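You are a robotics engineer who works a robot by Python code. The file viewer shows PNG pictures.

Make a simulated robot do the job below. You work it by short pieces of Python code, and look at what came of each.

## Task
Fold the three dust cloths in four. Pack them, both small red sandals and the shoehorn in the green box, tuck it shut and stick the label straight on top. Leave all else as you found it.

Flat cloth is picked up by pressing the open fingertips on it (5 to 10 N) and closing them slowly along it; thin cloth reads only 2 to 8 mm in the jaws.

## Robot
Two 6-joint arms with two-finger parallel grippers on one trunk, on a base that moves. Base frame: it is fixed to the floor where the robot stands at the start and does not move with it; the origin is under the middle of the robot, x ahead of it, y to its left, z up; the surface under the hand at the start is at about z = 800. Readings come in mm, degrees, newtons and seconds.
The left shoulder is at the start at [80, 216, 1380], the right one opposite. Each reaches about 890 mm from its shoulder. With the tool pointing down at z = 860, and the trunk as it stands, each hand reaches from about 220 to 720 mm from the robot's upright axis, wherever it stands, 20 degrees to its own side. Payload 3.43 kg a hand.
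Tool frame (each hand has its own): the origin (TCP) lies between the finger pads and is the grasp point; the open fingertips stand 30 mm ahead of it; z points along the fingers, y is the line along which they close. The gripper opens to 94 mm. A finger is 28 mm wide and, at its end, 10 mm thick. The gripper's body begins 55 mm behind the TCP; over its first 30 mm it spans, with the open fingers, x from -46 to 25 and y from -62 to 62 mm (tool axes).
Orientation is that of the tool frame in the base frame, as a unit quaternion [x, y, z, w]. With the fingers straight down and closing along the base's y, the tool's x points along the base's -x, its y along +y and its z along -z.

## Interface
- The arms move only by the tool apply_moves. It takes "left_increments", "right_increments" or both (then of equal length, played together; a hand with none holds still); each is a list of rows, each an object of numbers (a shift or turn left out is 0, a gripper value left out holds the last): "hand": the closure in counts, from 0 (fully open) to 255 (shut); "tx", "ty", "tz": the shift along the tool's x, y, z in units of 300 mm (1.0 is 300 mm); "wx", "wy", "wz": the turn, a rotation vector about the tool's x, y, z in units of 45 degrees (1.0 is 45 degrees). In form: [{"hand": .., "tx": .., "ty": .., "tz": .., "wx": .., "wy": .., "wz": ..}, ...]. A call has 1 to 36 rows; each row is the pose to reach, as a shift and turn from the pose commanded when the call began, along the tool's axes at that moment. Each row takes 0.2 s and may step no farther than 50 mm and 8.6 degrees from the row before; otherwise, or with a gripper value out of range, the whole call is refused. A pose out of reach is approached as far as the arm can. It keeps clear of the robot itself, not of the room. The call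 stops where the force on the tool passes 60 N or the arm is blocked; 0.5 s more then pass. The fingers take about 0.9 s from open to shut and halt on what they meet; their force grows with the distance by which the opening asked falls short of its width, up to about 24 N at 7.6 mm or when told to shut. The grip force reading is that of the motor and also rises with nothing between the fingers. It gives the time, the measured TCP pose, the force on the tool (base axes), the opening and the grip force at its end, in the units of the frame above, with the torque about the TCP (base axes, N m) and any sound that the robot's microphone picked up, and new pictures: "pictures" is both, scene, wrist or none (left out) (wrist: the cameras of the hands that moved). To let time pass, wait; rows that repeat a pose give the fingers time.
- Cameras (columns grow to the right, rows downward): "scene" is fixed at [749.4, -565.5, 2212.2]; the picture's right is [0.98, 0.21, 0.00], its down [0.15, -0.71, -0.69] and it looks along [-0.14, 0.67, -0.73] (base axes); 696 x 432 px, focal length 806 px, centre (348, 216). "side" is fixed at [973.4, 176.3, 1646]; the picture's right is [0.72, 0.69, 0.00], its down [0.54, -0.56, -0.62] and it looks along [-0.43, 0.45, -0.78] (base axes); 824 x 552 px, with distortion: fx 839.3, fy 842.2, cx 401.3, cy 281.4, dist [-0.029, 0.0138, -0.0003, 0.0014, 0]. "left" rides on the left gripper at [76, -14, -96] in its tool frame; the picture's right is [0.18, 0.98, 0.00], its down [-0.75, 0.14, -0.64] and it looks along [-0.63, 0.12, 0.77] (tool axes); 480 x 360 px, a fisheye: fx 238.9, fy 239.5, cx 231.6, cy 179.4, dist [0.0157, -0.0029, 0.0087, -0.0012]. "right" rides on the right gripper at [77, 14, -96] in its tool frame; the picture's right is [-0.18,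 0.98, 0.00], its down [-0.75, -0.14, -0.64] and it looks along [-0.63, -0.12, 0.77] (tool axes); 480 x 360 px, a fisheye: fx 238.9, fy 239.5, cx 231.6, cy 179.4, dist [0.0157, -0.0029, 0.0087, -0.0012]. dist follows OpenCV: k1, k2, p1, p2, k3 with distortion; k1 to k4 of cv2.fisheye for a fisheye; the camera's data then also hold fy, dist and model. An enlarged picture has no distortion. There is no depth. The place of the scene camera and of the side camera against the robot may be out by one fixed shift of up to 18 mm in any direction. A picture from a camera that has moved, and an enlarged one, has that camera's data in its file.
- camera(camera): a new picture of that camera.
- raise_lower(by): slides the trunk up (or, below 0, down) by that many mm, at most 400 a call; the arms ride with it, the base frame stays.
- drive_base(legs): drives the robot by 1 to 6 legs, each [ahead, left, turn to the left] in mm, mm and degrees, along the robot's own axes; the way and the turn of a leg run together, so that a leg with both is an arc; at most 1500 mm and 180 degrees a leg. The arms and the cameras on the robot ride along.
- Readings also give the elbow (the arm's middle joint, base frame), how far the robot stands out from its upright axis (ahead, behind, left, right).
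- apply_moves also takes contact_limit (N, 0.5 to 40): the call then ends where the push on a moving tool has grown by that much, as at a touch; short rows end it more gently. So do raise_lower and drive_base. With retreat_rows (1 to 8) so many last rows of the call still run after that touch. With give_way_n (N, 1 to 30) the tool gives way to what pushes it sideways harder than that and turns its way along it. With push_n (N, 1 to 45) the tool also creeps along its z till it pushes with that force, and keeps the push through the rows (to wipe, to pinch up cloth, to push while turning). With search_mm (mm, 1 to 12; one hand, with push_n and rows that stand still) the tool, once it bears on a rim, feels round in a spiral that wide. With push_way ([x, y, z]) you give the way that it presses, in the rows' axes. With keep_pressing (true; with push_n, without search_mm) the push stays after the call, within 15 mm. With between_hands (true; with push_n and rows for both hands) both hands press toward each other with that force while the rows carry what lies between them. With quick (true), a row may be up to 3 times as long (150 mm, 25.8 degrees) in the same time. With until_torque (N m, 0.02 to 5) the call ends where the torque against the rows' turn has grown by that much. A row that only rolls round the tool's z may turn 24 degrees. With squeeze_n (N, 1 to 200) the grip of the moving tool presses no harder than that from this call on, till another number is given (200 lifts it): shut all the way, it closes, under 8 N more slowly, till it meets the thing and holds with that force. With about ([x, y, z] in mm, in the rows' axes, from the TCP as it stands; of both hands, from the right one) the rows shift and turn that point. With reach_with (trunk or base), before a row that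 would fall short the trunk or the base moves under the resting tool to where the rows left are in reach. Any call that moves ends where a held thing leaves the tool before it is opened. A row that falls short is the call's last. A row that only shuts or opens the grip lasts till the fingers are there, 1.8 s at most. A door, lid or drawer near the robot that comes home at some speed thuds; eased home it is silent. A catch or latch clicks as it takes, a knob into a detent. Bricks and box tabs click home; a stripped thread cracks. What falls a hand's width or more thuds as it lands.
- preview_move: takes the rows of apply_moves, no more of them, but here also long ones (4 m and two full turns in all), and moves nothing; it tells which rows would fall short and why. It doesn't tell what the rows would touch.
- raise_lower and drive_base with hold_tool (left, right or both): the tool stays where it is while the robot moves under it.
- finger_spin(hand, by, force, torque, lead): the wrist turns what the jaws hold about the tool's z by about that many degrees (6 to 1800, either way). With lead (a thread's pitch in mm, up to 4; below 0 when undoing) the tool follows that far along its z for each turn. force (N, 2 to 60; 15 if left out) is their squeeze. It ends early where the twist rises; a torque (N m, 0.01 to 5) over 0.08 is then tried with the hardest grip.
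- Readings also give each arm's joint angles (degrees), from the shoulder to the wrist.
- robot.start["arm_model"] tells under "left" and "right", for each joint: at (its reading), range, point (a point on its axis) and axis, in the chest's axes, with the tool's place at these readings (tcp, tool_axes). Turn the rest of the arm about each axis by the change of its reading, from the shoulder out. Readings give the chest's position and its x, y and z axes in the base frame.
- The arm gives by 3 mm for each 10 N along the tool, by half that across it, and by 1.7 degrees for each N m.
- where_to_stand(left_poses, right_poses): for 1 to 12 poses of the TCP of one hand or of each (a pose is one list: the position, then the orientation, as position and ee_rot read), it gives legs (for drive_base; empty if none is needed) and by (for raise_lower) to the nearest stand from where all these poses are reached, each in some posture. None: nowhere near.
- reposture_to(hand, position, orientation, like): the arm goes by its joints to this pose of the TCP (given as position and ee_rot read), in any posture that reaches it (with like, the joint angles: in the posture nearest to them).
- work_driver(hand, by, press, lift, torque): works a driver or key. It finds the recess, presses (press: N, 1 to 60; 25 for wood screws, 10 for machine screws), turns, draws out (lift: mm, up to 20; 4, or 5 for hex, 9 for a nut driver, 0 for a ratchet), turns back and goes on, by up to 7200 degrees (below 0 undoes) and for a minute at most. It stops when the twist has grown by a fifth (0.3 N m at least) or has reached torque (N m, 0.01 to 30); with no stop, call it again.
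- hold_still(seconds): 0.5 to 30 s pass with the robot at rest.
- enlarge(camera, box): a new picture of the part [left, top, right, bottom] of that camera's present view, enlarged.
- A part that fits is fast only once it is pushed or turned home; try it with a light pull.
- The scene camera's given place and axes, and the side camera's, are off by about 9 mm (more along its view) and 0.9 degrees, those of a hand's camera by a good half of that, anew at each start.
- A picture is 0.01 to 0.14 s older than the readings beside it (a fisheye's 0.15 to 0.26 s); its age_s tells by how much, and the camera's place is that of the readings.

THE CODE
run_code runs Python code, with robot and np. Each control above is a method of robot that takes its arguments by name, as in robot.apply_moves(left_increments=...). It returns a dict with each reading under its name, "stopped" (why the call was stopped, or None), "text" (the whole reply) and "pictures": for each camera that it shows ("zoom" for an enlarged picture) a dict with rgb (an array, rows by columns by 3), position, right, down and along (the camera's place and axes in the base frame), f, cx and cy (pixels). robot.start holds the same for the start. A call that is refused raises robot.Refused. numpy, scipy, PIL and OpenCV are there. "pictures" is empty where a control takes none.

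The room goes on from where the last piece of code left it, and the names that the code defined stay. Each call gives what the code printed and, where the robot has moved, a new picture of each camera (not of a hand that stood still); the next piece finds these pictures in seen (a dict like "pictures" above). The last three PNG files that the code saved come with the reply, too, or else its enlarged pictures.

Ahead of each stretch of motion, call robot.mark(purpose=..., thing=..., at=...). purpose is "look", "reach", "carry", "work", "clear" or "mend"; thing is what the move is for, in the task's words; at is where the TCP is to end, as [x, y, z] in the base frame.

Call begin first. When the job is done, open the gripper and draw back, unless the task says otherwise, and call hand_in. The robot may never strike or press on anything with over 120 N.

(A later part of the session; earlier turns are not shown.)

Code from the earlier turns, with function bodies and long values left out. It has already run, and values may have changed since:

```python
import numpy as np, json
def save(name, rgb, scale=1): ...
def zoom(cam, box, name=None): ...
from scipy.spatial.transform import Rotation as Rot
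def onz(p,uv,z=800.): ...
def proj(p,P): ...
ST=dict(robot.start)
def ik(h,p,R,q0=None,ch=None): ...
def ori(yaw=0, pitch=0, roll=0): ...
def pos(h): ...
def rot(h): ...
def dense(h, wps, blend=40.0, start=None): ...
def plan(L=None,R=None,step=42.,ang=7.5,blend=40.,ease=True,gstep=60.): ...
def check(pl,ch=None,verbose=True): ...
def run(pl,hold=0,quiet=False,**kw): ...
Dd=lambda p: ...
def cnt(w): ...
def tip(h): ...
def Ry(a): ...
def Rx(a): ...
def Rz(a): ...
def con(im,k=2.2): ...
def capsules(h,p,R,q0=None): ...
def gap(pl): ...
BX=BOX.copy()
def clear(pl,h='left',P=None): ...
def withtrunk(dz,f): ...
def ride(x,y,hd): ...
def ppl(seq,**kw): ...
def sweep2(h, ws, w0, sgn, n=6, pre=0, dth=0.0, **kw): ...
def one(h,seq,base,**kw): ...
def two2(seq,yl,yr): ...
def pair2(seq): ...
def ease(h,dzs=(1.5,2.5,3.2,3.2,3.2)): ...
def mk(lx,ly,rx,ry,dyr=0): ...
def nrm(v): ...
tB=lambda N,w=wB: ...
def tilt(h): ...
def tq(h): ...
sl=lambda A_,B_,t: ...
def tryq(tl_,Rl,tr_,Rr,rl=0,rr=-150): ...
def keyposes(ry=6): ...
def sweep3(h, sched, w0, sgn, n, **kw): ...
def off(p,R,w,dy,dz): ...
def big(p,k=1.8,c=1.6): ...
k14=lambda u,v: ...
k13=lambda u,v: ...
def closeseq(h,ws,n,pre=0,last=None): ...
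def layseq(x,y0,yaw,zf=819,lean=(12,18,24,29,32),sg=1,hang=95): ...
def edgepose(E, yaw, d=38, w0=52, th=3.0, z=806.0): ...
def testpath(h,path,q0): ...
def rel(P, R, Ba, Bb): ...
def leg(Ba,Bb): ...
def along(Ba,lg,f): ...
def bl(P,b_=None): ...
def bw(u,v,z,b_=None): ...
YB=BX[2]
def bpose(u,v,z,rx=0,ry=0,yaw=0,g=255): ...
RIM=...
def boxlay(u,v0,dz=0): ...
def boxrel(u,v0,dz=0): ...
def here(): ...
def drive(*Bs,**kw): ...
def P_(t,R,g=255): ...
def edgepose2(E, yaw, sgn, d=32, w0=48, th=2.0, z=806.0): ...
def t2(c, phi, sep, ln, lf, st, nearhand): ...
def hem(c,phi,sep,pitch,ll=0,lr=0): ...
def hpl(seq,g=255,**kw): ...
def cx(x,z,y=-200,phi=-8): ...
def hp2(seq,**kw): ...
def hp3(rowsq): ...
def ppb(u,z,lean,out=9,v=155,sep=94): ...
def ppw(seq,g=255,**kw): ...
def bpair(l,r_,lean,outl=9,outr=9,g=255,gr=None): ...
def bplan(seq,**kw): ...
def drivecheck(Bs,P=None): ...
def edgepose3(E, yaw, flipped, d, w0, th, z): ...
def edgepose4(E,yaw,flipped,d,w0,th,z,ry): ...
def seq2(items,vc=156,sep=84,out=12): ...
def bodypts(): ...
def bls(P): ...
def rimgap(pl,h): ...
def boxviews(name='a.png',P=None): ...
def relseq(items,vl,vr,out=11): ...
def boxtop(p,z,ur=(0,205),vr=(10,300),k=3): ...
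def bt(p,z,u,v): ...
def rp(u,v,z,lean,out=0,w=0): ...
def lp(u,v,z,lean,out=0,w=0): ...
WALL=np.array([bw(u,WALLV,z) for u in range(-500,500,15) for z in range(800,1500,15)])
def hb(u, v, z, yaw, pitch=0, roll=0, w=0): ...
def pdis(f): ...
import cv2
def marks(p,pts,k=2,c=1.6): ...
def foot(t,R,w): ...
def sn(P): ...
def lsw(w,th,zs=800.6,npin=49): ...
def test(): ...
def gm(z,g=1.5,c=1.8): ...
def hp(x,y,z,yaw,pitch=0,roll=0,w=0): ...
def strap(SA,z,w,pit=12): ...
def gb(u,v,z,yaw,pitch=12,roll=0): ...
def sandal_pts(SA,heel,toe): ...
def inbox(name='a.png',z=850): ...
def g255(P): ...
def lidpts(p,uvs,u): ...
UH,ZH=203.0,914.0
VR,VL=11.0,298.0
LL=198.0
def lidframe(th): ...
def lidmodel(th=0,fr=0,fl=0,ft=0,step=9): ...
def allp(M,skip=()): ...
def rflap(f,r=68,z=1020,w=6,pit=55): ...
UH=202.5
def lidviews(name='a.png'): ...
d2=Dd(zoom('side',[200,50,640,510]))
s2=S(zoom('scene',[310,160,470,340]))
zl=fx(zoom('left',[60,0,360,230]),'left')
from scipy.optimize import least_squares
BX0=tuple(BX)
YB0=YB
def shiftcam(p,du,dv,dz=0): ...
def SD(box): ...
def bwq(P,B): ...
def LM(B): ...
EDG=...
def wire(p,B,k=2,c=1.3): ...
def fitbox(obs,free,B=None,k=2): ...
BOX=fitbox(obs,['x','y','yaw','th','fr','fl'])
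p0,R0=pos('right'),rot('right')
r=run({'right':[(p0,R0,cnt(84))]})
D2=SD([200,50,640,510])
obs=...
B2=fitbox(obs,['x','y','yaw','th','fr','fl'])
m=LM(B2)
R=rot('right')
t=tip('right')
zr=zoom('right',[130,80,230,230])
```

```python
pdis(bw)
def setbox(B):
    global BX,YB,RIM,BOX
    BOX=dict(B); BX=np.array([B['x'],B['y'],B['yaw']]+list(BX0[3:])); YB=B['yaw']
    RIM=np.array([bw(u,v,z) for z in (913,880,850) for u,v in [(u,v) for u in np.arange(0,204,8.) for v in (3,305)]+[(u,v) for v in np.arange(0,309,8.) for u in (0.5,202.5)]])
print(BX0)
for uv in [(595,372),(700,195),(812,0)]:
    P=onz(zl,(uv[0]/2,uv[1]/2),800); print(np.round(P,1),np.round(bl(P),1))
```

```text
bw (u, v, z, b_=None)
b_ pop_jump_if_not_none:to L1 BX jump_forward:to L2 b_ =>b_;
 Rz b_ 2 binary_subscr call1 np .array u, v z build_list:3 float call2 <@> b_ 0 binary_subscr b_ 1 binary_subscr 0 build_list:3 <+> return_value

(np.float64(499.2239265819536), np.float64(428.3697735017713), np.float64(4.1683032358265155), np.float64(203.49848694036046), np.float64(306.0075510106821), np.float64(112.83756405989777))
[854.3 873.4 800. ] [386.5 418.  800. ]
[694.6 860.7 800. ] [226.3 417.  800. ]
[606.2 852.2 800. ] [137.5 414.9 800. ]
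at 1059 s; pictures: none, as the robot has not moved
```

```python
B2.update(th=0.5,fl=0.); setbox(B2)
def boxpts(x,y,z,d=4):
    xs,ys,zs=[np.linspace(a,b,max(2,int(abs(b-a)/d)+1)) for a,b in (x,y,z)]
    G=np.array(np.meshgrid(xs,ys,zs,indexing='ij')).reshape(3,-1).T
    m=(G[:,0]==xs[0])|(G[:,0]==xs[-1])|(G[:,1]==ys[0])|(G[:,1]==ys[-1])|(G[:,2]==zs[0])|(G[:,2]==zs[-1]); return G[m]
def sph(c,r,n=120):
    i=np.arange(n)+.5; ph=np.arccos(1-2*i/n); th=np.pi*(1+5**.5)*i
    return np.array(c)+r*np.c_[np.cos(th)*np.sin(ph),np.sin(th)*np.sin(ph),np.cos(ph)]
def restpts(h):
    sy=-14 if h=='left' else 14
    return np.vstack([boxpts((-46,25),(-62,62),(-85,-55),7),boxpts((-28,26),(-60,60),(-122,-85),9),boxpts((-54,-25),(-20,20),(-102,-55),8),sph((84,sy,-104),22),sph((60,sy*.7,-122),12,30)]+[sph((0,0,z),46) for z in (-150,-175)]+[sph((0,0,-200),52)])
REST={h:restpts(h) for h in ('left','right')}
FNG=np.vstack([boxpts((-14,14),(0,10),(8,30),2.5),boxpts((-15,15),(0,18),(-55,8),3)])
def fing(s,w): return np.c_[FNG[:,0],s*(FNG[:,1]+w/2),FNG[:,2]]
def wallgap(P):
    c,s=np.cos(np.radians(YB0)),np.sin(np.radians(YB0)); return (416-(-(P[:,0]-BX0[0])*s+(P[:,1]-BX0[1])*c)).min()
def sidecoords(Q,side,f,th=0):
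    a,n=lidframe(th); V=np.array([0,1.,0]); sg,v0=(1,298.) if side=='L' else (-1,11.2)
    d=sg*V*np.cos(np.radians(f))+n*np.sin(np.radians(f)); o=sg*V*np.sin(np.radians(f))-n*np.cos(np.radians(f))
    D=Q-np.array([202.5,v0,914.]); r,s,t=D@d,D@a,D@o
    ins=(r>=0)&(r<=104)&(s<=192-r*35/103)&(s>=np.interp(r,[0,32,62,103],[0,8,28,85]))
    return r,s,t,ins
def evalL(pose,w,f):
    p,R,_=pose; Fl=bls(p+fing(1,w)@R.T); Fr=bls(p+fing(-1,w)@R.T); W=p+REST['left']@R.T; Q=bls(W)
    r,s,t,ins=sidecoords(Fl,'L',f); i=np.argmin(np.where(ins,t,1e3)); depth=(192-r*35/103-s)[ins].max() if ins.any() else -1
    j=np.argmax(Fr[:,0]); lid=(Q[:,1]<299)&(Q[:,2]<1195)
    r2,s2_,t2,in2=sidecoords(Q,'L',f); near=in2&(np.abs(t2)<60)
    return dict(back=t[i]-1.5,r=r[i],depth=depth,front=201-Fr[j,0],vf=Fr[j,1],zf=Fr[j,2],lid=201-Q[lid,0].max(),wall=min(wallgap(W),wallgap(p+fing(1,w)@R.T)),flap=np.abs(t2[near]).min() if near.any() else 60)
res=[]
for pit in (22,26,30,34):
  for roll in (4,8,12):
    for w in (70,80):
        def f(x):
            e=evalL(hb(x[0],x[1],x[2],x[3],pit,roll,w),w,0); return [e['back']-2,e['front']-2,e['vf']-295,e['depth']-24]
        s=least_squares(f,[208,335,1052,-28],diff_step=2e-3,x_scale=[1,1,1,1]); e=evalL(hb(*s.x,pit,roll,w),w,0)
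        print(pit,roll,w,np.round(s.x,1),{k:round(float(v)) for k,v in e.items()})
```

```text
22 4 70 [ 206.8  331.8 1060.8  -32.1] {'back': 2, 'r': 74, 'depth': 24, 'front': 2, 'vf': 295, 'zf': 1064, 'lid': 2, 'wall': -3, 'flap': 60}
22 4 80 [ 207.4  336.5 1057.3  -29.3] {'back': 2, 'r': 84, 'depth': 24, 'front': 2, 'vf': 295, 'zf': 1060, 'lid': 3, 'wall': -4, 'flap': 60}
22 8 70 [ 207.7  331.7 1058.4  -33.4] {'back': 2, 'r': 73, 'depth': 24, 'front': 2, 'vf': 295, 'zf': 1059, 'lid': -3, 'wall': 6, 'flap': 60}
22 8 80 [ 207.8  336.5 1054.5  -29.8] {'back': 2, 'r': 82, 'depth': 24, 'front': 2, 'vf': 295, 'zf': 1054, 'lid': -6, 'wall': 4, 'flap': 60}
22 12 70 [ 208.1  331.5 1056.1  -34.2] {'back': 2, 'r': 72, 'depth': 24, 'front': 2, 'vf': 295, 'zf': 1054, 'lid': -4, 'wall': 12, 'flap': 60}
22 12 80 [ 208.1  336.3 1051.8  -30.4] {'back': 2, 'r': 81, 'depth': 24, 'front': 2, 'vf': 295, 'zf': 1049, 'lid': -3, 'wall': 12, 'flap': 60}
26 4 70 [ 207.9  331.5 1061.9  -33.3] {'back': 2, 'r': 75, 'depth': 24, 'front': 2, 'vf': 295, 'zf': 1066, 'lid': 11, 'wall': -14, 'flap': 60}
26 4 80 [ 208.   336.3 1058.3  -29.7] {'back': 2, 'r': 84, 'depth': 24, 'front': 2, 'vf': 295, 'zf': 1062, 'lid': 13, 'wall': -13, 'flap': 60}
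26 8 70 [ 208.3  331.5 1059.4  -33.8] {'back': 2, 'r': 74, 'depth': 24, 'front': 2, 'vf': 295, 'zf': 1061, 'lid': 2, 'wall': -3, 'flap': 60}
26 8 80 [ 208.4  336.3 1055.4  -30.1] {'back': 2, 'r': 83, 'depth': 24, 'front': 2, 'vf': 295, 'zf': 1056, 'lid': 12, 'wall': -2, 'flap': 60}
26 12 70 [ 208.7  331.4 1057.   -34.4] {'back': 2, 'r': 73, 'depth': 24, 'front': 2, 'vf': 295, 'zf': 1056, 'lid': 1, 'wall': 6, 'flap': 60}
26 12 80 [ 208.8  336.2 1052.7  -30.6] {'back': 2, 'r': 81, 'depth': 24, 'front': 2, 'vf': 295, 'zf': 1050, 'lid': 3, 'wall': 6, 'flap': 60}
30 4 70 [ 208.5  331.2 1063.   -33.6] {'back': 2, 'r': 76, 'depth': 24, 'front': 2, 'vf': 295, 'zf': 1067, 'lid': 21, 'wall': -23, 'flap': 60}
30 4 80 [ 208.7  336.1 1059.3  -29.9] {'back': 2, 'r': 84, 'depth': 24, 'front': 2, 'vf': 295, 'zf': 1064, 'lid': 18, 'wall': -22, 'flap': 60}
30 8 70 [ 208.9  331.3 1060.4  -34. ] {'back': 2, 'r': 75, 'depth': 24, 'front': 2, 'vf': 295, 'zf': 1062, 'lid': 20, 'wall': -13, 'flap': 60}
30 8 80 [ 209.   336.2 1056.4  -30.3] {'back': 2, 'r': 84, 'depth': 24, 'front': 2, 'vf': 295, 'zf': 1058, 'lid': 17, 'wall': -11, 'flap': 60}
30 12 70 [ 209.3  331.3 1057.9  -34.5] {'back': 2, 'r': 74, 'depth': 24, 'front': 2, 'vf': 295, 'zf': 1058, 'lid': 11, 'wall': -3, 'flap': 60}
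30 12 80 [ 209.4  336.1 1053.6  -30.8] {'back': 2, 'r': 82, 'depth': 24, 'front': 2, 'vf': 295, 'zf': 1052, 'lid': 17, 'wall': -1, 'flap': 60}
34 4 70 [ 209.   330.9 1064.   -33.7] {'back': 2, 'r': 76, 'depth': 24, 'front': 2, 'vf': 295, 'zf': 1069, 'lid': 26, 'wall': -32, 'flap': 60}
34 4 80 [ 209.3  335.8 1060.3  -30.1] {'back': 2, 'r': 85, 'depth': 24, 'front': 2, 'vf': 295, 'zf': 1065, 'lid': 27, 'wall': -30, 'flap': 60}
34 8 70 [ 209.4  331.1 1061.4  -34.1] {'back': 2, 'r': 75, 'depth': 24, 'front': 2, 'vf': 295, 'zf': 1064, 'lid': 25, 'wall': -23, 'flap': 60}
34 8 80 [ 209.6  336.  1057.4  -30.4] {'back': 2, 'r': 84, 'depth': 24, 'front': 2, 'vf': 295, 'zf': 1060, 'lid': 26, 'wall': -20, 'flap': 60}
34 12 70 [ 209.8  331.1 1058.9  -34.6] {'back': 2, 'r': 74, 'depth': 24, 'front': 2, 'vf': 295, 'zf': 1059, 'lid': 29, 'wall': -13, 'flap': 60}
34 12 80 [ 210.7  335.7 1054.7  -32. ] {'back': 2, 'r': 83, 'depth': 24, 'front': 2, 'vf': 295, 'zf': 1054, 'lid': 26, 'wall': -12, 'flap': 60}
at 1059 s; pictures: none, as the robot has not moved
```

```python
print(BOX)
a=robot.camera(camera='side'); b=robot.camera(camera='scene')
from PIL import Image
Image.fromarray(a['pictures']['side']['rgb']).save('side.png')
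Image.fromarray(b['pictures']['scene']['rgb']).resize((1392,864)).save('scene.png')
```

```text
{'x': np.float64(488.62782678586666), 'y': np.float64(442.23320363265526), 'yaw': np.float64(-0.7636360129323858), 'th': 0.5, 'fr': np.float64(18.09839932486133), 'fl': 0.0, 'ft': 0.0}
at 1059 s; pictures: side.png, scene.png
```

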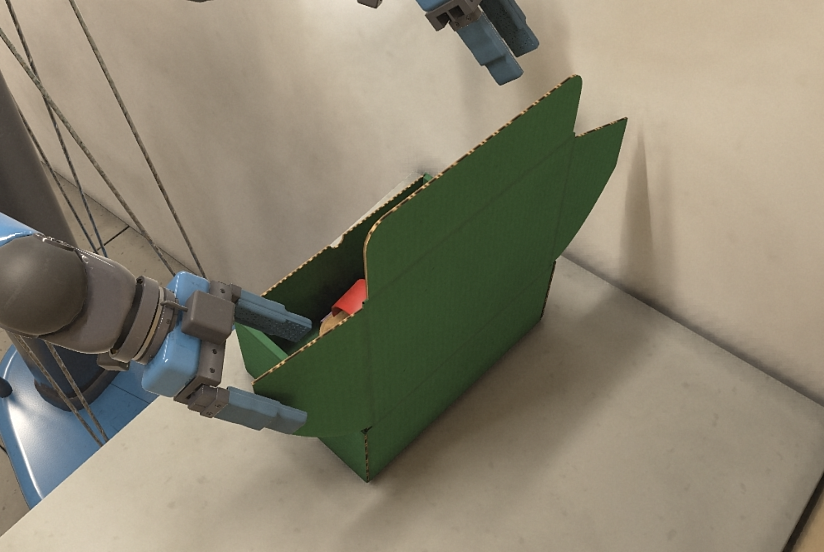

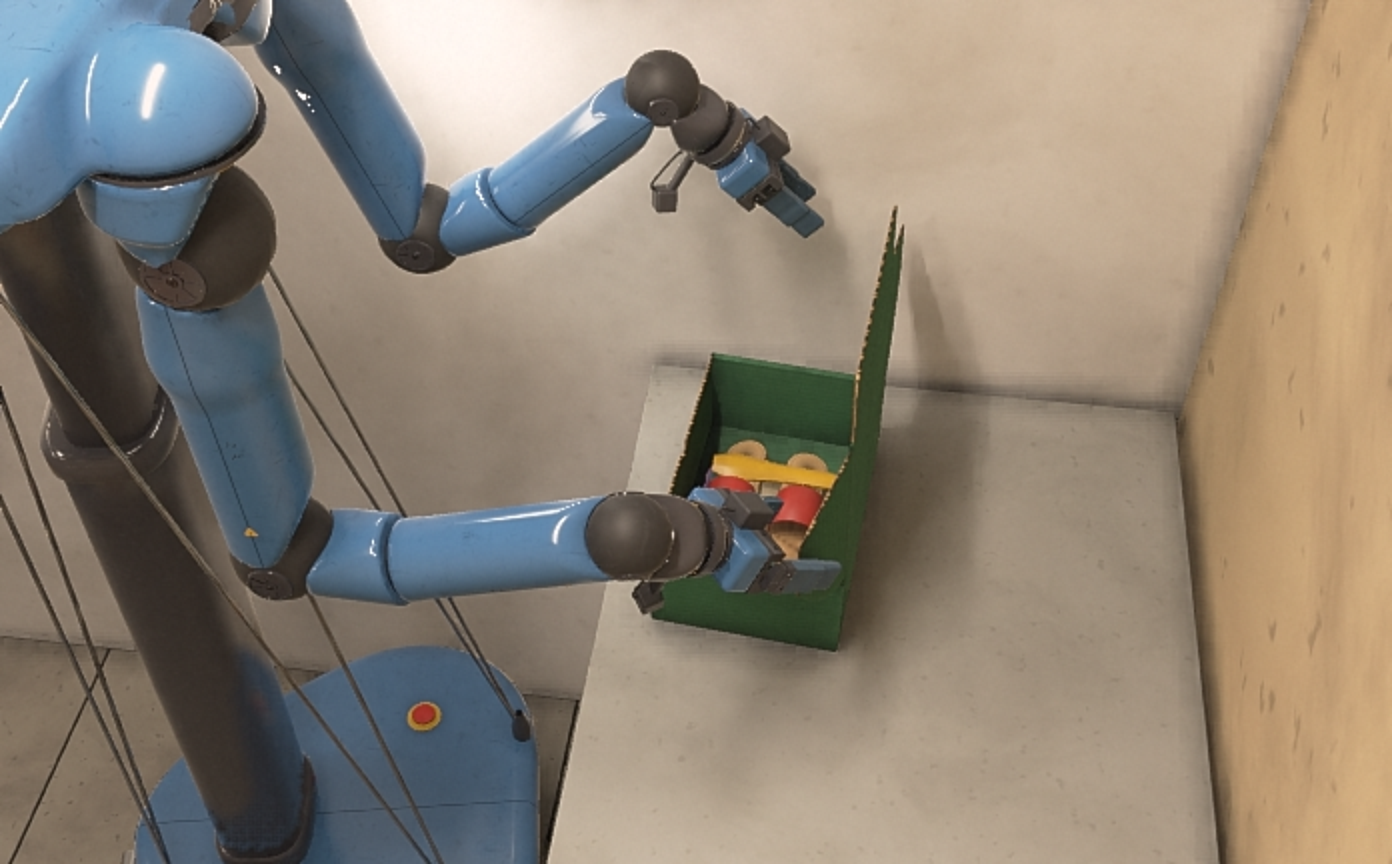

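```python
for f in [fing,wallgap,sidecoords,evalL,lidframe,lidmodel,rflap]:
    print('=====',f.__name__)
    pdis(f)
```

```text
===== fing
fing (s, w)
np .c_ FNG None None build_slice:2 0 build_tuple:2 binary_subscr s FNG None None build_slice:2 1 build_tuple:2 binary_subscr w 2 </> <+> <*> FNG None None build_slice:2 2 build_tuple:2 binary_subscr build_tuple:3 binary_subscr return_value

===== wallgap
wallgap (P)
np .cos np .radians YB0 call1 call1 np .sin np .radians YB0 call1 call1 =>s, c;
 416 P None None build_slice:2 0 build_tuple:2 binary_subscr BX0 0 binary_subscr <-> unary_negative s <*> P None None build_slice:2 1 build_tuple:2 binary_subscr BX0 1 binary_subscr <-> c <*> <+> <-> .min call0 return_value

===== sidecoords
sidecoords (Q, side, f, th=0)
lidframe th call1 unpack_sequence:2 =>a, n;
 np .array build_list:0 (0, 1.0, 0) list_extend:1 call1 =>V, side;
 'L' compare_op:bool(==) pop_jump_if_false:to L1 (1, 298.0) jump_forward:to L2 (-1, 11.2) unpack_sequence:2 =>sg, v0;
 sg, V <*> np .cos np .radians f call1 call1 <*> n np .sin np .radians f call1 call1 <*> <+> =>d, sg;
 V <*> np .sin np .radians f call1 call1 <*> n np .cos np .radians f call1 call1 <*> <-> =>o;
 Q np .array 202.5 v0 914.0 build_list:3 call1 <-> =>D, D;
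 d <@> D, a <@> D, o <@> =>t, s;
 =>r;
 r 0 compare_op:>= r 104 compare_op:<= <&> s 192 r 35 <*> 103 </> <-> compare_op:<= <&> s np .interp r build_list:0 (0, 32, 62, 103) list_extend:1 build_list:0 (0, 8, 28, 85) list_extend:1 call3 compare_op:>= <&> =>ins;
 r, s t, ins build_tuple:4 return_value

===== evalL
evalL (pose, w, f)
pose unpack_sequence:3 =>p, R;
 =>_;
 bls p fing 1 w call2 R .T <@> <+> call1 =>Fl;
 bls p fing -1 w call2 R .T <@> <+> call1 =>Fr, p;
 REST 'left' binary_subscr R .T <@> <+> =>W;
 bls W call1 =>Q;
 sidecoords Fl 'L' f call3 unpack_sequence:4 =>r, s;
 =>t, ins;
 np .argmin np .where ins, t 1000.0 call3 call1 =>i, ins;
 .any call0 to_bool pop_jump_if_false:to L1 192 r 35 <*> 103 </> <-> s <-> ins binary_subscr .max call0 jump_forward:to L2 -1 =>depth;
 np .argmax Fr None None build_slice:2 0 build_tuple:2 binary_subscr call1 =>j;
 Q None None build_slice:2 1 build_tuple:2 binary_subscr 299 compare_op:< Q None None build_slice:2 2 build_tuple:2 binary_subscr 1195 compare_op:< <&> =>lid;
 sidecoords Q 'L' f call3 unpack_sequence:4 =>r2;
 =>s2_;
 =>t2;
 =>in2;
 in2 np .abs t2 call1 60 compare_op:< <&> =>near;
 dict t, i binary_subscr 1.5 <-> r, i binary_subscr depth 201 Fr j 0 build_tuple:2 binary_subscr <-> Fr j 1 build_tuple:2 binary_subscr Fr j 2 build_tuple:2 binary_subscr 201 Q lid 0 build_tuple:2 binary_subscr .max call0 <-> min wallgap W call1 wallgap p fing 1 w call2 R .T <@> <+> call1 call2 near .any call0 to_bool pop_jump_if_false:to L3 np .abs t2 near binary_subscr call1 .min call0 ('back', 'r', 'depth', 'front', 'vf', 'zf', 'lid', 'wall', 'flap') call9 return_value 60 ('back', 'r', 'depth', 'front', 'vf', 'zf', 'lid', 'wall', 'flap') call9 return_value

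===== lidframe
lidframe (th)
np .radians th call1 =>t;
 np .array np .sin t call1 unary_negative 0 np .cos t call1 build_list:3 call1 np .array np .cos t call1 unary_negative 0 np .sin t call1 unary_negative build_list:3 call1 build_tuple:2 return_value

===== lidmodel
lidmodel (th=0, fr=0, fl=0, ft=0, step=9)
lidframe th call1 unpack_sequence:2 =>a, n;
 np .array UH 0 ZH build_list:3 call1 =>H;
 np .array build_list:0 (0, 1.0, 0) list_extend:1 call1 =>V;
 build_map:0 =>out;
 np .arange 0 LL 1 <+> step call3 get_iter s v swap:3 build_list:0 swap:2 get_iter for_iter:to L4 =>s;
 np .arange VR VL 1 <+> step call3 get_iter get_iter for_iter:to L3 =>v, H;
 a, s <*> <+> V, v <*> <+> list_append:3 jump_backward:to L2 end_for pop_top jump_backward:to L1 end_for pop_top swap:3 =>v;
 =>s;
 out 'lid' store_subscr <code object smin at 0x7f226869c930, file "code506", line 7> make_function =>smin;
 <code object smax at 0x7f226881ded0, file "code506", line 8> make_function =>smax;
 'R' fr VR -1 build_tuple:4 'L' fl VL 1 build_tuple:4 build_tuple:2 get_iter for_iter:to L10 unpack_sequence:4 =>nm, f;
 =>v0;
 =>sg;
 sg V <*> np .cos np .radians f call1 call1 <*> n np .sin np .radians f call1 call1 <*> <+> =>d;
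 np .linspace 0 103 13 call3 get_iter r s swap:3 build_list:0 swap:2 get_iter for_iter:to L9 =>r;
 np .linspace smin r call1 smax r call1 16 call3 get_iter get_iter for_iter:to L8 =>s, H;
 V v0 <*> <+> a, s <*> <+> d r <*> <+> list_append:3 jump_backward:to L7 end_for pop_top jump_backward:to L6 end_for pop_top swap:3 =>s;
 =>r;
 out, nm store_subscr jump_backward:to L5 end_for pop_top a np .cos np .radians ft call1 call1 <*> n np .sin np .radians ft call1 call1 <*> <+> =>d;
 np .linspace 0 75 9 call3 get_iter r v swap:3 build_list:0 swap:2 get_iter for_iter:to L14 =>r;
 np .linspace 15 294 32 call3 get_iter get_iter for_iter:to L13 =>v, H;
 a LL <*> <+> d r <*> <+> V, v <*> <+> list_append:3 jump_backward:to L12 end_for pop_top jump_backward:to L11 end_for pop_top swap:3 =>v;
 =>r;
 out 'T' store_subscr out .items call0 get_iter k v p swap:4 build_map:0 swap:2 get_iter for_iter:to L18 unpack_sequence:2 =>k;
 =>v;
 k np .array v get_iter p swap:2 build_list:0 swap:2 get_iter for_iter:to L17 =>p;
 bw p call0 list_append:2 jump_backward:to L16 end_for pop_top swap:2 =>p;
 call1 map_add:2 jump_backward:to L15 end_for pop_top swap:4 =>p;
 =>v;
 =>k;
 return_value swap:2 pop_top swap:3 =>v;
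 =>s;
 reraise:0 swap:2 pop_top swap:3 =>s;
 =>r;
 reraise:0 swap:2 pop_top swap:3 =>v;
 =>r;
 reraise:0 swap:2 pop_top swap:2 =>p;
 reraise:0 swap:2 pop_top swap:4 =>p;
 =>v;
 =>k;
 reraise:0

===== rflap
rflap (f, r=68, z=1020, w=6, pit=55)
np .radians f call1 =>t;
 hb UH r np .sin t call1 <*> <-> VR r np .cos t call1 <*> <-> z 90 f <-> pit 0 w call7 return_value
at 1059 s; pictures: none, as the robot has not moved
```

```python
for f in [clear,check,plan,run,hb,hp,ori,gap]:
    print('=====',f.__name__)
    pdis(f)
```

```text
===== clear
clear (pl, h='left', P=None)
P pop_jump_if_not_none:to L1 LID jump_forward:to L2 P =>P;
 (1000000000.0,) =>best;
 enumerate pl, h binary_subscr call1 get_iter for_iter:to L6 unpack_sequence:2 =>i;
 unpack_sequence:3 =>p, R;
 =>g;
 enumerate capsules h, p R call3 call1 get_iter for_iter:to L5 unpack_sequence:2 =>k;
 unpack_sequence:3 =>a, b;
 =>r_;
 np .clip P, a <-> b, a <-> <@> b, a <-> b, a <-> <@> </> 0 1 call3 =>t;
 np .linalg .norm P, a <-> t None None build_slice:2 None build_tuple:2 binary_subscr b, a <-> <*> <-> 1 ('axis',) call2 .min call0 r_ <-> =>d;
 min best, d k, i build_tuple:3 call2 =>best;
 jump_backward:to L4 end_for pop_top jump_backward:to L3 end_for pop_top print '%s arm to obstacle: %.0f (part %d, row %d)' h build_tuple:1 best <+> <%> call1 pop_top best 0 binary_subscr return_value

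===== check
check (pl, ch=None, verbose=True)
True =>ok;
 pl .items call0 get_iter for_iter:to L5 unpack_sequence:2 =>h, ps;
 np .array ST h '_joint angles' <+> binary_subscr call1 =>q;
 0 =>worst;
 build_list:0 =>qs;
 ps get_iter for_iter:to L3 unpack_sequence:3 =>p, R;
 =>g;
 ik h, p R, q ch call5 unpack_sequence:2 =>q, e;
 max worst, e call2 =>worst, qs;
 .append q call1 pop_top jump_backward:to L2 end_for pop_top np .array qs call1 =>qs;
 verbose to_bool pop_jump_if_false:to L4 print h len ps call1 'rows; worst ik err' round worst 1 call2 '\n   qmin' qs .min 0 call1 'qmax' qs .max 0 call1 '\n   qend' q call10 pop_top ok, worst 3 compare_op:< <&=> =>ok;
 jump_backward:to L1 end_for pop_top ok return_value

===== plan
plan (L=None, R=None, step=42.0, ang=7.5, blend=40.0, ease=True, gstep=60.0)
build_map:0 =>D;
 L to_bool pop_jump_if_false:to L1 dense 'left' L, blend call3 D 'left' store_subscr R to_bool pop_jump_if_false:to L2 dense 'right' R, blend call3 D 'right' store_subscr max <code object <genexpr> at 0x7f2268abb660, file "code6", line 35> make_function D .values call0 get_iter call0 call1 =>n;
 all n build_tuple:1 <code object <genexpr> at 0x7f2268abb770, file "code6", line 35> make_function set_function_attribute:closure D .values call0 get_iter call0 call1 to_bool pop_jump_if_true:to L3  raise_varargs:1 np .zeros n 1 <-> call1 =>c;
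 D .values call0 get_iter for_iter:to L5 unpack_sequence:3 =>P, RR;
 =>G;
 np .maximum c np .linalg .norm np .diff P 0 ('axis',) call2 1 ('axis',) call2 step </> call2 =>c;
 np .maximum c np .degrees RR None -1 binary_slice .inv call0 RR 1 None binary_slice <*> .magnitude call0 call1 ang </> call2 =>c;
 np .maximum c np .abs np .diff G call1 call1 gstep </> call2 =>c;
 jump_backward:to L4 end_for pop_top np .r_ 0 np .cumsum c 1e-09 <+> call1 build_tuple:2 binary_subscr =>C, C;
 -1 binary_subscr =>tot;
 ease to_bool pop_jump_if_false:to L6 tot 1.2 compare_op:bool(>) pop_jump_if_false:to L6 int np .ceil tot 1.0 <+> call1 call1 =>N;
 np .ones N call1 =>w;
 0.5 copy:1 w 0 store_subscr w -1 store_subscr jump_forward:to L7 max 1 int np .ceil tot call1 call1 call2 =>N;
 np .ones N call1 =>w;
 np .cumsum w call1 w .sum call0 </> tot <*> =>u;
 np .interp u C np .arange n call1 call3 =>fi;
 build_map:0 =>out;
 D .items call0 get_iter extended_arg:1 for_iter:to L13 unpack_sequence:2 =>h;
 unpack_sequence:3 =>P, RR;
 =>G;
 Slerp np .arange n call1 RR call2 np .clip fi 0 n 1 <-> call3 call1 .as_matrix call0 =>sl;
 enumerate fi call1 get_iter j f i swap:4 build_list:0 swap:2 get_iter for_iter:to L12 unpack_sequence:2 =>j;
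 =>f;
 np .array range 3 call1 get_iter i swap:2 build_list:0 swap:2 get_iter for_iter:to L11 =>i;
 np .interp f np .arange n call1 P None None build_slice:2 i build_tuple:2 binary_subscr call3 list_append:2 jump_backward:to L10 end_for pop_top swap:2 =>i;
 call1 sl j binary_subscr float np .interp f np .arange n call1 G call3 call1 build_tuple:3 list_append:2 jump_backward:to L9 end_for pop_top swap:4 =>i;
 =>f;
 =>j;
 out h store_subscr extended_arg:1 jump_backward:to L8 end_for pop_top out return_value swap:2 pop_top swap:2 =>i;
 reraise:0 swap:2 pop_top swap:4 =>i;
 =>f;
 =>j;
 reraise:0

===== run
run (pl, hold=0, quiet=False, **kw)
pl .items call0 get_iter h ps swap:3 build_map:0 swap:2 get_iter for_iter:to L2 unpack_sequence:2 =>h, ps;
 h list ps call1 ps -1 binary_subscr build_list:1 hold <*> <+> map_add:2 jump_backward:to L1 end_for pop_top =>pl;
 =>h;
 =>ps;
 len next iter pl .values call0 call1 call1 call1 =>n;
 0 =>i;
 i, n compare_op:bool(<) pop_jump_if_false:to L13 n, i <-> 36 compare_op:bool(<=) pop_jump_if_false:to L4 n jump_forward:to L5 i min 36 n, i <-> 1 <+> 2 <//> call2 <+> =>j;
 pl .items call0 get_iter h ps swap:3 build_map:0 swap:2 get_iter for_iter:to L7 unpack_sequence:2 =>h, ps;
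 h '_increments' <+> rows_from h, ps i, j binary_slice call2 map_add:2 jump_backward:to L6 end_for pop_top =>a;
 =>h;
 =>ps;
 upd robot .apply_moves () build_map:0 a dict_merge:1 kw dict_merge:1 call1 call1 =>r;
 pl .items call0 get_iter for_iter:to L11 unpack_sequence:2 =>h, ps;
 ps, j 1 <-> binary_subscr 2 binary_subscr pop_jump_if_none:to L9 ps, j 1 <-> binary_subscr 2 binary_subscr jump_forward:to L10 GR h binary_subscr GR h store_subscr jump_backward:to L8 end_for pop_top r 'stopped' binary_subscr to_bool pop_jump_if_false:to L12 jump_forward:to L13 j =>i;
 i, n compare_op:bool(<) pop_jump_if_false:to L13 jump_backward:to L3 quiet to_bool pop_jump_if_true:to L14 brief r call1 pop_top r return_value swap:2 pop_top swap:3 =>ps;
 =>h;
 reraise:0 swap:2 pop_top swap:3 =>ps;
 =>h;
 reraise:0

===== hb
hb (u, v, z, yaw, pitch=0, roll=0, w=0)
Rz YB yaw <+> call1 Rx roll call1 <@> Ry pitch call1 <@> ori 0 call1 <@> =>R;
 P_ bw u, v z call3 R cnt w call1 call3 return_value

===== hp
hp (x, y, z, yaw, pitch=0, roll=0, w=0)
P_ np .array x, y z build_list:3 float call2 Rz yaw call1 Rx roll call1 <@> Ry pitch call1 <@> ori 0 call1 <@> cnt w call1 call3 return_value

===== ori
ori (yaw=0, pitch=0, roll=0)
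Rot .from_euler 'z' yaw True ('degrees',) call3 .as_matrix call0 Rot .from_euler 'y' pitch unary_negative True ('degrees',) call3 .as_matrix call0 <@> Rot .from_euler 'x' roll True ('degrees',) call3 .as_matrix call0 <@> RD <@> return_value

===== gap
gap (pl)
len next iter pl .values call0 call1 call1 call1 =>n;
 build_list:0 =>out;
 range n call1 get_iter for_iter:to L6 =>i;
 ('left', 'right') get_iter h swap:2 build_map:0 swap:2 get_iter for_iter:to L5 =>h, h;
 capsules h build_list:1 h, pl contains_op:0 pop_jump_if_false:to L3 pl, h binary_subscr i binary_subscr None 2 binary_slice jump_forward:to L4 pos h call1 rot h call1 build_tuple:2 list_extend:1 call6 call0 map_add:2 jump_backward:to L2 end_for pop_top swap:2 =>h;
 =>C;
 out .append min C build_tuple:1 <code object <genexpr> at 0x7f2268b245b0, file "code47", line 18> make_function set_function_attribute:closure enumerate C 'left' binary_subscr call1 get_iter call0 call1 call1 pop_top jump_backward:to L1 end_for pop_top min out call1 =>m;
 print 'least gap between arms %.0f (parts %d,%d) at row %d' m 0 binary_subscr m 1 binary_subscr m 2 binary_subscr out .index m call1 build_tuple:4 <%> call1 pop_top m 0 binary_subscr return_value swap:2 pop_top swap:2 =>h;
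 reraise:0
at 1059 s; pictures: none, as the robot has not moved
```

```python
print(FNG.shape, FNG.min(0), FNG.max(0))
for z in sorted(set(np.round(FNG[:,2]))):
    m=np.round(FNG[:,2])==z; print(z, FNG[m,0].min(),FNG[m,0].max(),FNG[m,1].min(),FNG[m,1].max())
Rr=REST['left']; print(Rr.shape)
for z0 in range(-300,-40,20):
    m=(Rr[:,2]>=z0)&(Rr[:,2]<z0+20)
    if m.any(): print(z0, Rr[m].min(0).round(), Rr[m].max(0).round())
pdis(capsules); pdis(ik); pdis(P_); pdis(dense)
print(UH,ZH,LL,VR,VL,YB)
l=robot.camera(camera='left')['pictures']['left']; r=robot.camera(camera='right')['pictures']['right']
Image.fromarray(np.hstack([l['rgb'],r['rgb']])).resize((1920,720),Image.LANCZOS).save('hands.png')
```

```text
(1124, 3) [-15.   0. -55.] [15. 18. 30.]
-55.0 -15.0 15.0 0.0 18.0
-52.0 -15.0 15.0 0.0 18.0
-49.0 -15.0 15.0 0.0 18.0
-46.0 -15.0 15.0 0.0 18.0
-43.0 -15.0 15.0 0.0 18.0
-40.0 -15.0 15.0 0.0 18.0
-37.0 -15.0 15.0 0.0 18.0
-34.0 -15.0 15.0 0.0 18.0
-31.0 -15.0 15.0 0.0 18.0
-28.0 -15.0 15.0 0.0 18.0
-25.0 -15.0 15.0 0.0 18.0
-22.0 -15.0 15.0 0.0 18.0
-19.0 -15.0 15.0 0.0 18.0
-16.0 -15.0 15.0 0.0 18.0
-13.0 -15.0 15.0 0.0 18.0
-10.0 -15.0 15.0 0.0 18.0
-7.0 -15.0 15.0 0.0 18.0
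-4.0 -15.0 15.0 0.0 18.0
-1.0 -15.0 15.0 0.0 18.0
2.0 -15.0 15.0 0.0 18.0
5.0 -15.0 15.0 0.0 18.0
8.0 -15.0 15.0 0.0 18.0
11.0 -14.0 14.0 0.0 10.0
14.0 -14.0 14.0 0.0 10.0
16.0 -14.0 14.0 0.0 10.0
19.0 -14.0 14.0 0.0 10.0
22.0 -14.0 14.0 0.0 10.0
24.0 -14.0 14.0 0.0 10.0
27.0 -14.0 14.0 0.0 10.0
30.0 -14.0 14.0 0.0 10.0
(1490, 3)
-260 [ -29.  -27. -252.] [  29.   30. -240.]
-240 [ -42.  -47. -239.] [  45.   43. -220.]
-220 [ -52.  -52. -220.] [  51.   51. -200.]
-200 [ -50.  -50. -200.] [  51.   51. -180.]
-180 [ -46.  -46. -180.] [  45.   46. -160.]
-160 [ -46.  -46. -160.] [  45.   46. -140.]
-140 [ -43.  -60. -140.] [  97.   60. -120.]
-120 [ -54.  -60. -120.] [ 106.   60. -100.]
-100 [ -54.  -62. -100.] [105.  62. -82.]
-80 [-54. -62. -78.] [ 25.  62. -62.]
-60 [-54. -62. -55.] [ 25.  62. -55.]
capsules (h, p, R, q0=None)
arm_pts h p R q0 call4 unpack_sequence:3 =>sh, el;
 =>wr;
 R p build_tuple:2 <code object <lambda> at 0x7f22691e2fb0, file "code47", line 9> make_function set_function_attribute:closure =>T, h;
 'left' compare_op:bool(==) pop_jump_if_false:to L1 -14 jump_forward:to L2 14 =>sy;
 sh, el 55 build_tuple:3 el, wr 50 build_tuple:3 wr, T 0 0 -120 call3 48 build_tuple:3 T -10 -35 -100 call3 T -10 35 -100 call3 38 build_tuple:3 T 0 -50 -68 call3 T 0 50 -68 call3 24 build_tuple:3 T -32 -12 -72 call3 T -32 12 -72 call3 22 build_tuple:3 T 84 sy -104 call3 T 40 sy 0.5 <*> -135 call3 22 build_tuple:3 T 0 0 -50 call3 T 0 0 18 call3 20 build_tuple:3 build_list:8 return_value

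ik (h, p, R, q0=None, ch=None)
ch pop_jump_if_none:to L1 ch jump_forward:to L2 chest call0 unpack_sequence:2 =>cp, cR;
 cR .T np .array p call1 cp <-> <@> =>pc;
 cR .T R <@> =>Rc;
 np .array q0 pop_jump_if_not_none:to L3 ST h '_joint angles' <+> binary_subscr jump_forward:to L4 q0 float call2 =>q0;
 build_list:0 (0, 1, 3, 4, 5, 6) list_extend:1 =>idx;
 np .array AM h binary_subscr 'range' binary_subscr call1 idx binary_subscr =>rg;
 Rc h idx pc build_tuple:4 <code object f at 0x7f2269da9b30, file "code5", line 27> make_function set_function_attribute:closure =>f;
 least_squares f np .clip q0 idx binary_subscr rg None None build_slice:2 0 build_tuple:2 binary_subscr 0.01 <+> rg None None build_slice:2 1 build_tuple:2 binary_subscr 0.01 <-> call3 rg None None build_slice:2 0 build_tuple:2 binary_subscr rg None None build_slice:2 1 build_tuple:2 binary_subscr build_tuple:2 1e-05 1e-06 60 ('bounds', 'xtol', 'ftol', 'max_nfev') call6 =>s;
 np .zeros 7 call1 =>q, s;
 .x q idx store_subscr q float np .linalg .norm s .fun call1 call1 build_tuple:2 return_value

P_ (t, R, g=255)
tcp t, R call2 R, g build_tuple:3 return_value

dense (h, wps, blend=40.0, start=None)
start pop_jump_if_not_none:to L1 pos h call1 rot h call1 GR h binary_subscr build_tuple:3 jump_forward:to L2 start unpack_sequence:3 =>p, R;
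 =>g;
 np .array p float call2 build_list:1 =>Ps, R;
 build_list:1 =>Rs, g;
 build_list:1 =>Gs;
 wps get_iter for_iter:to L10 =>w;
 tuple w call1 (None,) 3 len w call1 <-> <*> <+> =>w;
 Ps .append w 0 binary_subscr pop_jump_if_not_none:to L4 Ps -1 binary_subscr jump_forward:to L5 np .array w 0 binary_subscr float call2 call1 pop_top Rs .append w 1 binary_subscr pop_jump_if_not_none:to L6 Rs -1 binary_subscr jump_forward:to L7 w 1 binary_subscr call1 pop_top Gs .append w 2 binary_subscr pop_jump_if_not_none:to L8 Gs -1 binary_subscr jump_forward:to L9 w 2 binary_subscr call1 pop_top jump_backward:to L3 end_for pop_top len Ps call1 1 <-> =>n;
 np .linspace 0 n 100 n <*> 1 <+> call3 =>s;
 np .array Ps call1 =>Ps;
 np .stack range 3 call1 get_iter i swap:2 build_list:0 swap:2 get_iter for_iter:to L12 =>i;
 np .interp s np .arange n 1 <+> call1 Ps None None build_slice:2 i build_tuple:2 binary_subscr call3 list_append:2 jump_backward:to L11 end_for pop_top swap:2 =>i;
 1 call2 =>P;
 range 1 n call2 get_iter extended_arg:1 for_iter:to L16 =>k;
 np .linalg .norm Ps, k binary_subscr Ps, k 1 <-> binary_subscr <-> call1 =>la;
 np .linalg .norm Ps, k 1 <+> binary_subscr Ps, k binary_subscr <-> call1 =>lb;
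 min la lb call2 1 compare_op:bool(<) pop_jump_if_true:to L14 blend 0 compare_op:bool(<=) pop_jump_if_false:to L15 jump_backward:to L13 min 0.5 blend la </> call2 =>fa;
 min 0.5 blend lb </> call2 =>fb;
 Ps, k binary_subscr Ps, k 1 <-> binary_subscr Ps, k binary_subscr <-> fa <*> <+> =>A;
 Ps, k binary_subscr Ps, k 1 <+> binary_subscr Ps, k binary_subscr <-> fb <*> <+> =>B;
 s, k fa <-> compare_op:>= s, k fb <+> compare_op:<= <&> =>m;
 s m binary_subscr =>ss;
 np .where ss k compare_op:< 0.5 ss k fa <-> <-> <*> fa </> 0.5 0.5 ss k <-> <*> fb </> <+> call3 None None build_slice:2 None build_tuple:2 binary_subscr =>u;
 1 u <-> 2 <**> A <*> 2 u <*> 1 u <-> <*> Ps, k binary_subscr <*> <+> u 2 <**> B <*> <+> P m store_subscr extended_arg:1 jump_backward:to L13 end_for pop_top Slerp np .arange n 1 <+> call1 Rot .from_matrix np .array Rs call1 call1 call2 s call1 =>RR;
 np .interp s np .arange n 1 <+> call1 Gs call3 =>G;
 P RR G build_tuple:3 return_value swap:2 pop_top swap:2 =>i;
 reraise:0

202.5 914.0 198.0 11.0 298.0 -0.7636360129323858
at 1059 s; pictures: hands.png
```

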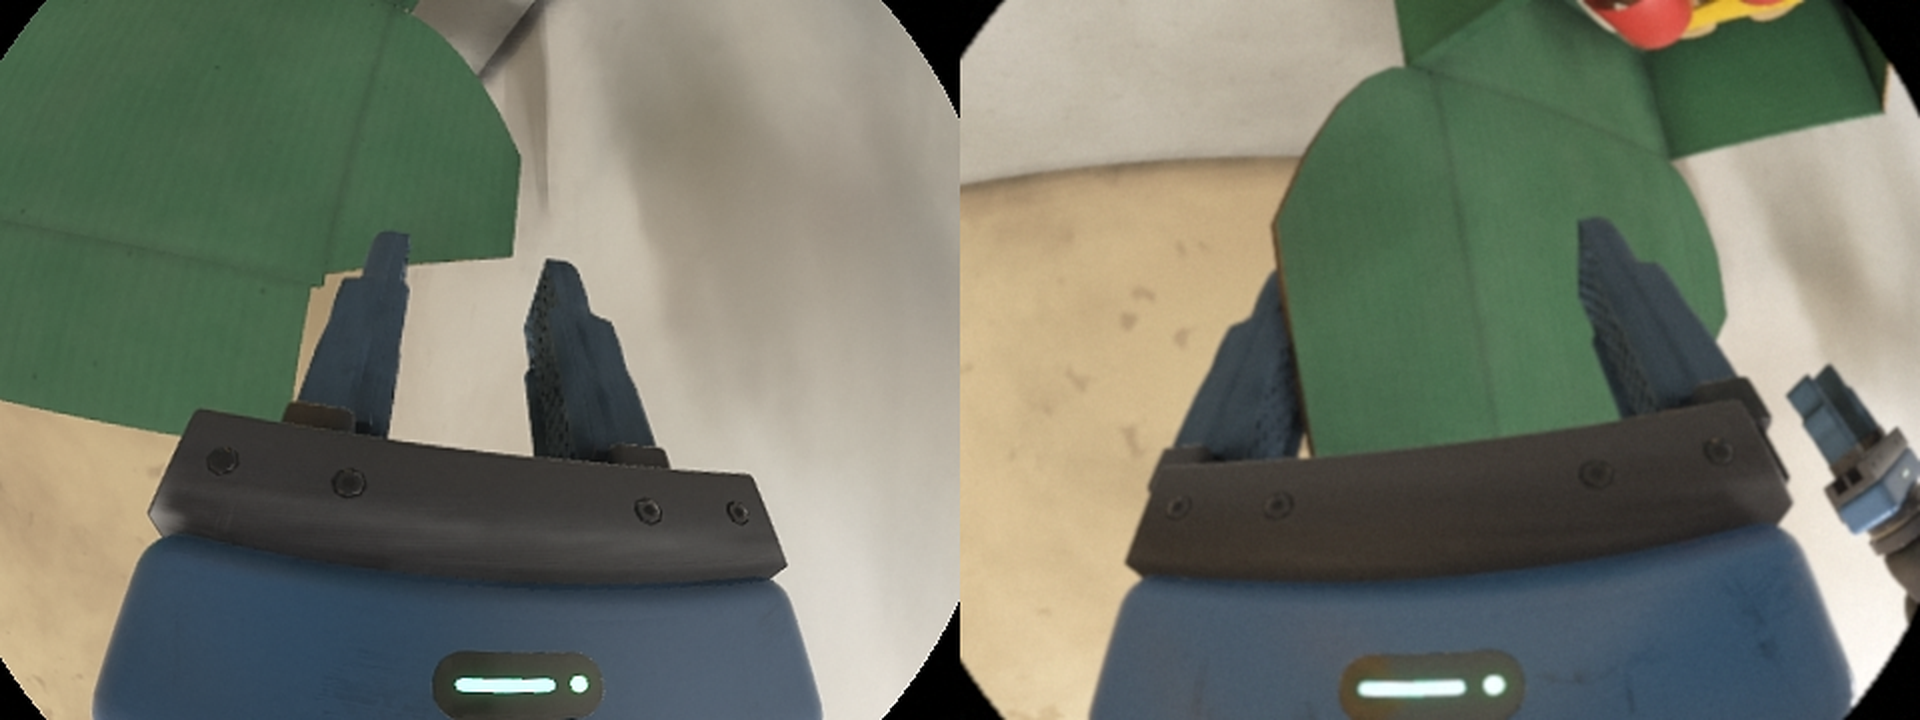

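```python
from scipy.spatial import cKDTree
def smin_(r): return np.interp(r,[0,32,62,103],[0,8,28,85])
def smax_(r): return 192-35*r/103
def plates(th=0,fr=0,fl=0,ft=0,st=3.):
    a,n=lidframe(th); H=np.array([UH,0,ZH]); V=np.array([0,1.,0]); out={}
    s,v=np.meshgrid(np.arange(0,LL+1,st),np.linspace(VR,VL,int(287/st)+1)); out['lid']=H+s.reshape(-1,1)*a+v.reshape(-1,1)*V
    rs=np.array([(r,s) for r in np.linspace(0,103,int(103/st)+1) for s in np.linspace(smin_(r),smax_(r),int((smax_(r)-smin_(r))/st)+2)])
    for nm,f,v0,sg in (('R',fr,VR,-1),('L',fl,VL,1)):
        d=sg*V*np.cos(np.radians(f))+n*np.sin(np.radians(f)); out[nm]=H+V*v0+rs[:,1:]*a+rs[:,:1]*d
    d=a*np.cos(np.radians(ft))+n*np.sin(np.radians(ft))
    r,v=np.meshgrid(np.linspace(0,76,int(76/st)+1),np.linspace(14,294,int(280/st)+1)); out['T']=H+a*LL+r.reshape(-1,1)*d+v.reshape(-1,1)*V
    return out
def Rb(yaw,pitch,roll): return Rz(yaw)@Rx(roll)@Ry(pitch)@ori(0)   # in the box frame
print(np.round(Rb(0,30,0),2), np.round(Rb(0,0,15),2))
def b2w(Q): 
    Q=np.atleast_2d(Q); return Q@Rz(YB).T+np.array([BOX['x'],BOX['y'],0])
print(b2w([10,20,900]),bw(10,20,900))
def forkL(f,yaw,pitch,roll,rt,st_,c1=1.0,c2=1.5,wmax=92):
    R=Rb(yaw,pitch,roll); fr=np.radians(f)
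    d=np.array([-np.sin(fr),np.cos(fr),0]); o=np.array([np.cos(fr),np.sin(fr),0])
    F1=(fing(1,0)-[0,0,30])@R.T   # left finger about its inner tip centre
    p=np.array([UH,VL,ZH+st_])+rt*d
    r,s,t,ins=sidecoords(p+F1,'L',f)
    if not ins.any(): return None
    i=np.argmin(np.where(ins,t,1e3)); p=p+o*(1.5+c1-t[i]); rc=r[i]; depth=(smax_(r)-s)[ins].max()
    F2=(fing(-1,0)-[0,0,30])@R.T; y=R[:,1]
    def front(w):
        Q=p-y*w+F2; r,s,t,ins=sidecoords(Q,'L',f)
        a=(-t[ins]-1.5).min() if ins.any() else 99
        m=(Q[:,1]<299.5)&(Q[:,2]<1192); b=(201-Q[m,0]).min() if m.any() else 99
        j=np.argmax(np.where(ins,t,-1e3))
        return min(a,b),(r[j] if a<b else -1)
    ws=np.arange(2,wmax+1,1.); w=None
    for w_ in ws:
        c,r2=front(w_)
        if c>=c2: w=w_;break
    if w is None: return None
    tp=p-y*w/2
    return dict(tip=tp,R=R,w=w,rc=rc,r2=r2,depth=depth,ang=(yaw,pitch,roll))
def restclear(tp,R,h,tree):
    Q=tp+(REST[h]-[0,0,30])@R.T
    return tree.query(Q)[0].min()-1.5
def wallc(tp,R,w):
    return min(wallgap(b2w(tp+(REST['left']-[0,0,30])@R.T)),wallgap(b2w(tp+(fing(1,w)-[0,0,30])@R.T)))
PL=plates(0,18,0,0); tree=cKDTree(np.vstack(list(PL.values())))
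res=[]
for yaw in (-45,-38,-31,-24,-17):
  for pitch in (24,30,36,42):
    for roll in (0,8,16,24):
      for rt in (70,78):
        for st_ in (138,146):
            k=forkL(0,yaw,pitch,roll,rt,st_,c1=2.5,c2=2.5)
            if k is None: continue
            res.append((min(restclear(k['tip'],k['R'],'left',tree),wallc(k['tip'],k['R'],k['w'])),restclear(k['tip'],k['R'],'left',tree),wallc(k['tip'],k['R'],k['w']),yaw,pitch,roll,rt,st_,k['w'],k['rc'],k['r2'],k['depth']))
res.sort(reverse=True)
print('min lid wall yaw pitch roll rt st w rc r2 depth')
for x in res[:25]: print(np.round(x,0))
```

```text
[[-0.87  0.    0.5 ]
 [ 0.    1.    0.  ]
 [-0.5   0.   -0.87]] [[-1.    0.    0.  ]
 [ 0.    0.97  0.26]
 [ 0.    0.26 -0.97]]
[[498.89 462.1  900.  ]] [498.89 462.1  900.  ]
min lid wall yaw pitch roll rt st w rc r2 depth
[  7.   7.  12. -31.  30.  16.  70. 146.  91.  80.  -1.  26.]
[  4.   4.   7. -38.  24.  24.  70. 138.  83.  79.  -1.  32.]
[  4.   7.   4. -38.  24.  24.  70. 146.  74.  79.   7.  24.]
[  4.   4.  10. -31.  24.  16.  78. 146.  83.  86.   2.  22.]
[  3.  12.   3. -31.  30.  16.  78. 146.  87.  88.  -1.  24.]
[  2.   3.   2. -31.  24.   8.  70. 146.  79.  80.  -1.  25.]
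[  2.   2.  20. -31.  24.  24.  78. 146.  89.  84.  -1.  22.]
[  2.   2.  14. -31.  24.  16.  78. 138.  92.  86.  -1.  30.]
[  1.   1.   6. -31.  24.   8.  70. 138.  87.  81.  -1.  33.]
[ -0.  -0.  20. -31.  24.  16.  70. 146.  86.  78.  -1.  25.]
[ -1.  11.  -1. -38.  30.  24.  70. 138.  87.  82.  -1.  33.]
[ -2.  10.  -2. -38.  24.  24.  78. 138.  80.  87.  11.  29.]
[ -3.   6.  -3. -38.  24.  16.  70. 138.  73.  82.   6.  33.]
[ -4.   9.  -4. -31.  24.   8.  78. 138.  84.  89.  -1.  31.]
[ -5.   4.  -5. -31.  30.   8.  70. 138.  92.  83.  -1.  35.]
[ -5.  15.  -5. -38.  30.  24.  70. 146.  77.  81.   5.  25.]
[ -5.  13.  -5. -38.  24.  24.  78. 146.  71.  87.  17.  21.]
[ -6.  10.  -6. -38.  24.  16.  70. 146.  66.  81.  11.  25.]
[ -7.  11.  -7. -31.  24.   8.  78. 146.  77.  88.   5.  23.]
[ -9.  21.  -9. -31.  36.  16.  78. 146.  87.  89.  -1.  25.]
[ -9.  19.  -9. -38.  36.  24.  70. 138.  91.  85.  -1.  34.]
[ -9.   9.  -9. -31.  30.   8.  70. 146.  83.  82.  -1.  27.]
[-10.  14. -10. -38.  30.  16.  70. 138.  77.  84.   3.  34.]
[-10.  17. -10. -38.  30.  24.  78. 138.  84.  90.   8.  31.]
[-12.  12. -12. -38.  24.  16.  78. 138.  71.  89.  15.  30.]
at 1059 s; pictures: none, as the robot has not moved
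```

```python
def lidpose(tp,R,th,w):
    "pose given for an upright lid (box frame), carried along to lid angle th"
    Q=Rot.from_euler('y',-th,degrees=True).as_matrix(); H=np.array([UH,0,ZH])
    return P_(b2w(H+Q@(np.array(tp)-H))[0],Rz(YB)@Q@R,cnt(w))
def rfork(f,th=0,w=0,r=60,s=128,pit=22):
    t=np.radians(f); return lidpose([UH-r*np.sin(t),VR-r*np.cos(t),ZH+s],Rb(90-f,pit,0),th,w)
print(lidframe(30)[0], Rot.from_euler('y',-30,degrees=True).as_matrix()@[0,0,1])
a=rfork(30,w=6); b=rflap(30,r=60,z=1042,pit=22); print(a[0]-b[0], np.abs(a[1]-b[1]).max())
B_now=dict(BOX)
pl=plan(R=[rfork(16,w=30),rfork(16,w=0)]); check(pl)
# trial: box drawn away
Bt=dict(BOX); Bt['x']+=9; Bt['y']-=28; Bt['yaw']-=4.5; setbox(Bt)
pl={'right':[rfork(f) for f in range(16,96,10)]+[rfork(95,th) for th in range(0,56,10)]}; check(pl)
def lfork(f,th=0,w=0,r=60,s=128,pit=22):
    t=np.radians(f); return lidpose([UH-r*np.sin(t),VL+r*np.cos(t),ZH+s],Rb(f-90,pit,0),th,w)
pl['left']=[lfork(f) for f in np.linspace(60,95,8)]+[lfork(95,th) for th in range(0,56,10)]; check(pl); gap(pl); clear(pl,'left',WALL)
res=[]
for yaw in (-52,-45,-38,-31):
  for pitch in (24,30,36,42):
    for roll in (0,8,16):
      for rt in (70,78):
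        for st_ in (130,138):
            k=forkL(0,yaw,pitch,roll,rt,st_,c1=2.5,c2=2.5)
            if k is None: continue
            res.append((min(restclear(k['tip'],k['R'],'left',tree),wallc(k['tip'],k['R'],k['w'])),restclear(k['tip'],k['R'],'left',tree),wallc(k['tip'],k['R'],k['w']),yaw,pitch,roll,rt,st_,k['w'],k['rc'],k['r2'],k['depth']))
res.sort(reverse=True)
for x in res[:10]: print(np.round(x,0))
setbox(B_now); print(BOX)
```

```text
[-0.5   0.    0.87] [-0.5   0.    0.87]
[0. 0. 0.] 1.1102230246251565e-16
right 9 rows; worst ik err 0.0 
   qmin [   7.09   -4.43    0.    100.12   20.91 -108.57  -56.  ] qmax [ 10.52  19.47   0.   112.68  34.13 -67.86 -42.71] 
   qend [   7.09   19.47    0.    100.12   20.91 -108.57  -56.  ]
right 14 rows; worst ik err 0.0 
   qmin [ -40.8   -14.71    0.     96.61  -73.81 -109.19  -56.33] qmax [ 12.18  18.58   0.   117.27  21.1  -62.57  93.89] 
   qend [-40.8  -14.71   0.    96.61 -73.81 -62.57  93.89]
right 14 rows; worst ik err 0.0 
   qmin [ -40.8   -14.71    0.     96.61  -73.81 -109.19  -56.33] qmax [ 12.18  18.58   0.   117.27  21.1  -62.57  93.89] 
   qend [-40.8  -14.71   0.    96.61 -73.81 -62.57  93.89]
left 14 rows; worst ik err 0.0 
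   qmin [-11.45  -9.68   0.    79.55   1.69 -96.33 -50.98] qmax [ -2.53  32.07   0.   105.4   51.77 -17.68  -4.04] 
   qend [ -4.43  -9.68   0.    92.22  51.77 -17.68 -50.98]
least gap between arms 123 (parts 4,4) at row 8
left arm to obstacle: 26 (part 1, row 0)
[ 20.  20.  20. -38.  30.  16.  78. 138.  74.  92.  13.  31.]
[ 18.  19.  18. -38.  24.   8.  78. 138.  66.  92.  18.  30.]
[ 18.  18.  20. -38.  36.  16.  70. 130.  90.  89.  -1.  43.]
[ 17.  17.  21. -38.  24.   8.  78. 130.  72.  93.  13.  38.]
[ 16.  16.  24. -38.  30.  16.  78. 130.  83.  93.   6.  39.]
[ 16.  22.  16. -38.  36.  16.  70. 138.  81.  87.  -1.  35.]
[ 15.  16.  15. -45.  24.  16.  70. 138.  60.  85.  19.  32.]
[ 14.  15.  14. -38.  30.   8.  70. 130.  77.  88.   2.  42.]
[ 14.  14.  29. -38.  30.  16.  70. 138.  77.  84.   3.  34.]
[ 13.  13.  17. -45.  24.  16.  70. 130.  66.  86.  15.  40.]
{'x': np.float64(488.62782678586666), 'y': np.float64(442.23320363265526), 'yaw': np.float64(-0.7636360129323858), 'th': 0.5, 'fr': np.float64(18.09839932486133), 'fl': 0.0, 'ft': 0.0}
at 1059 s; pictures: none, as the robot has not moved
```

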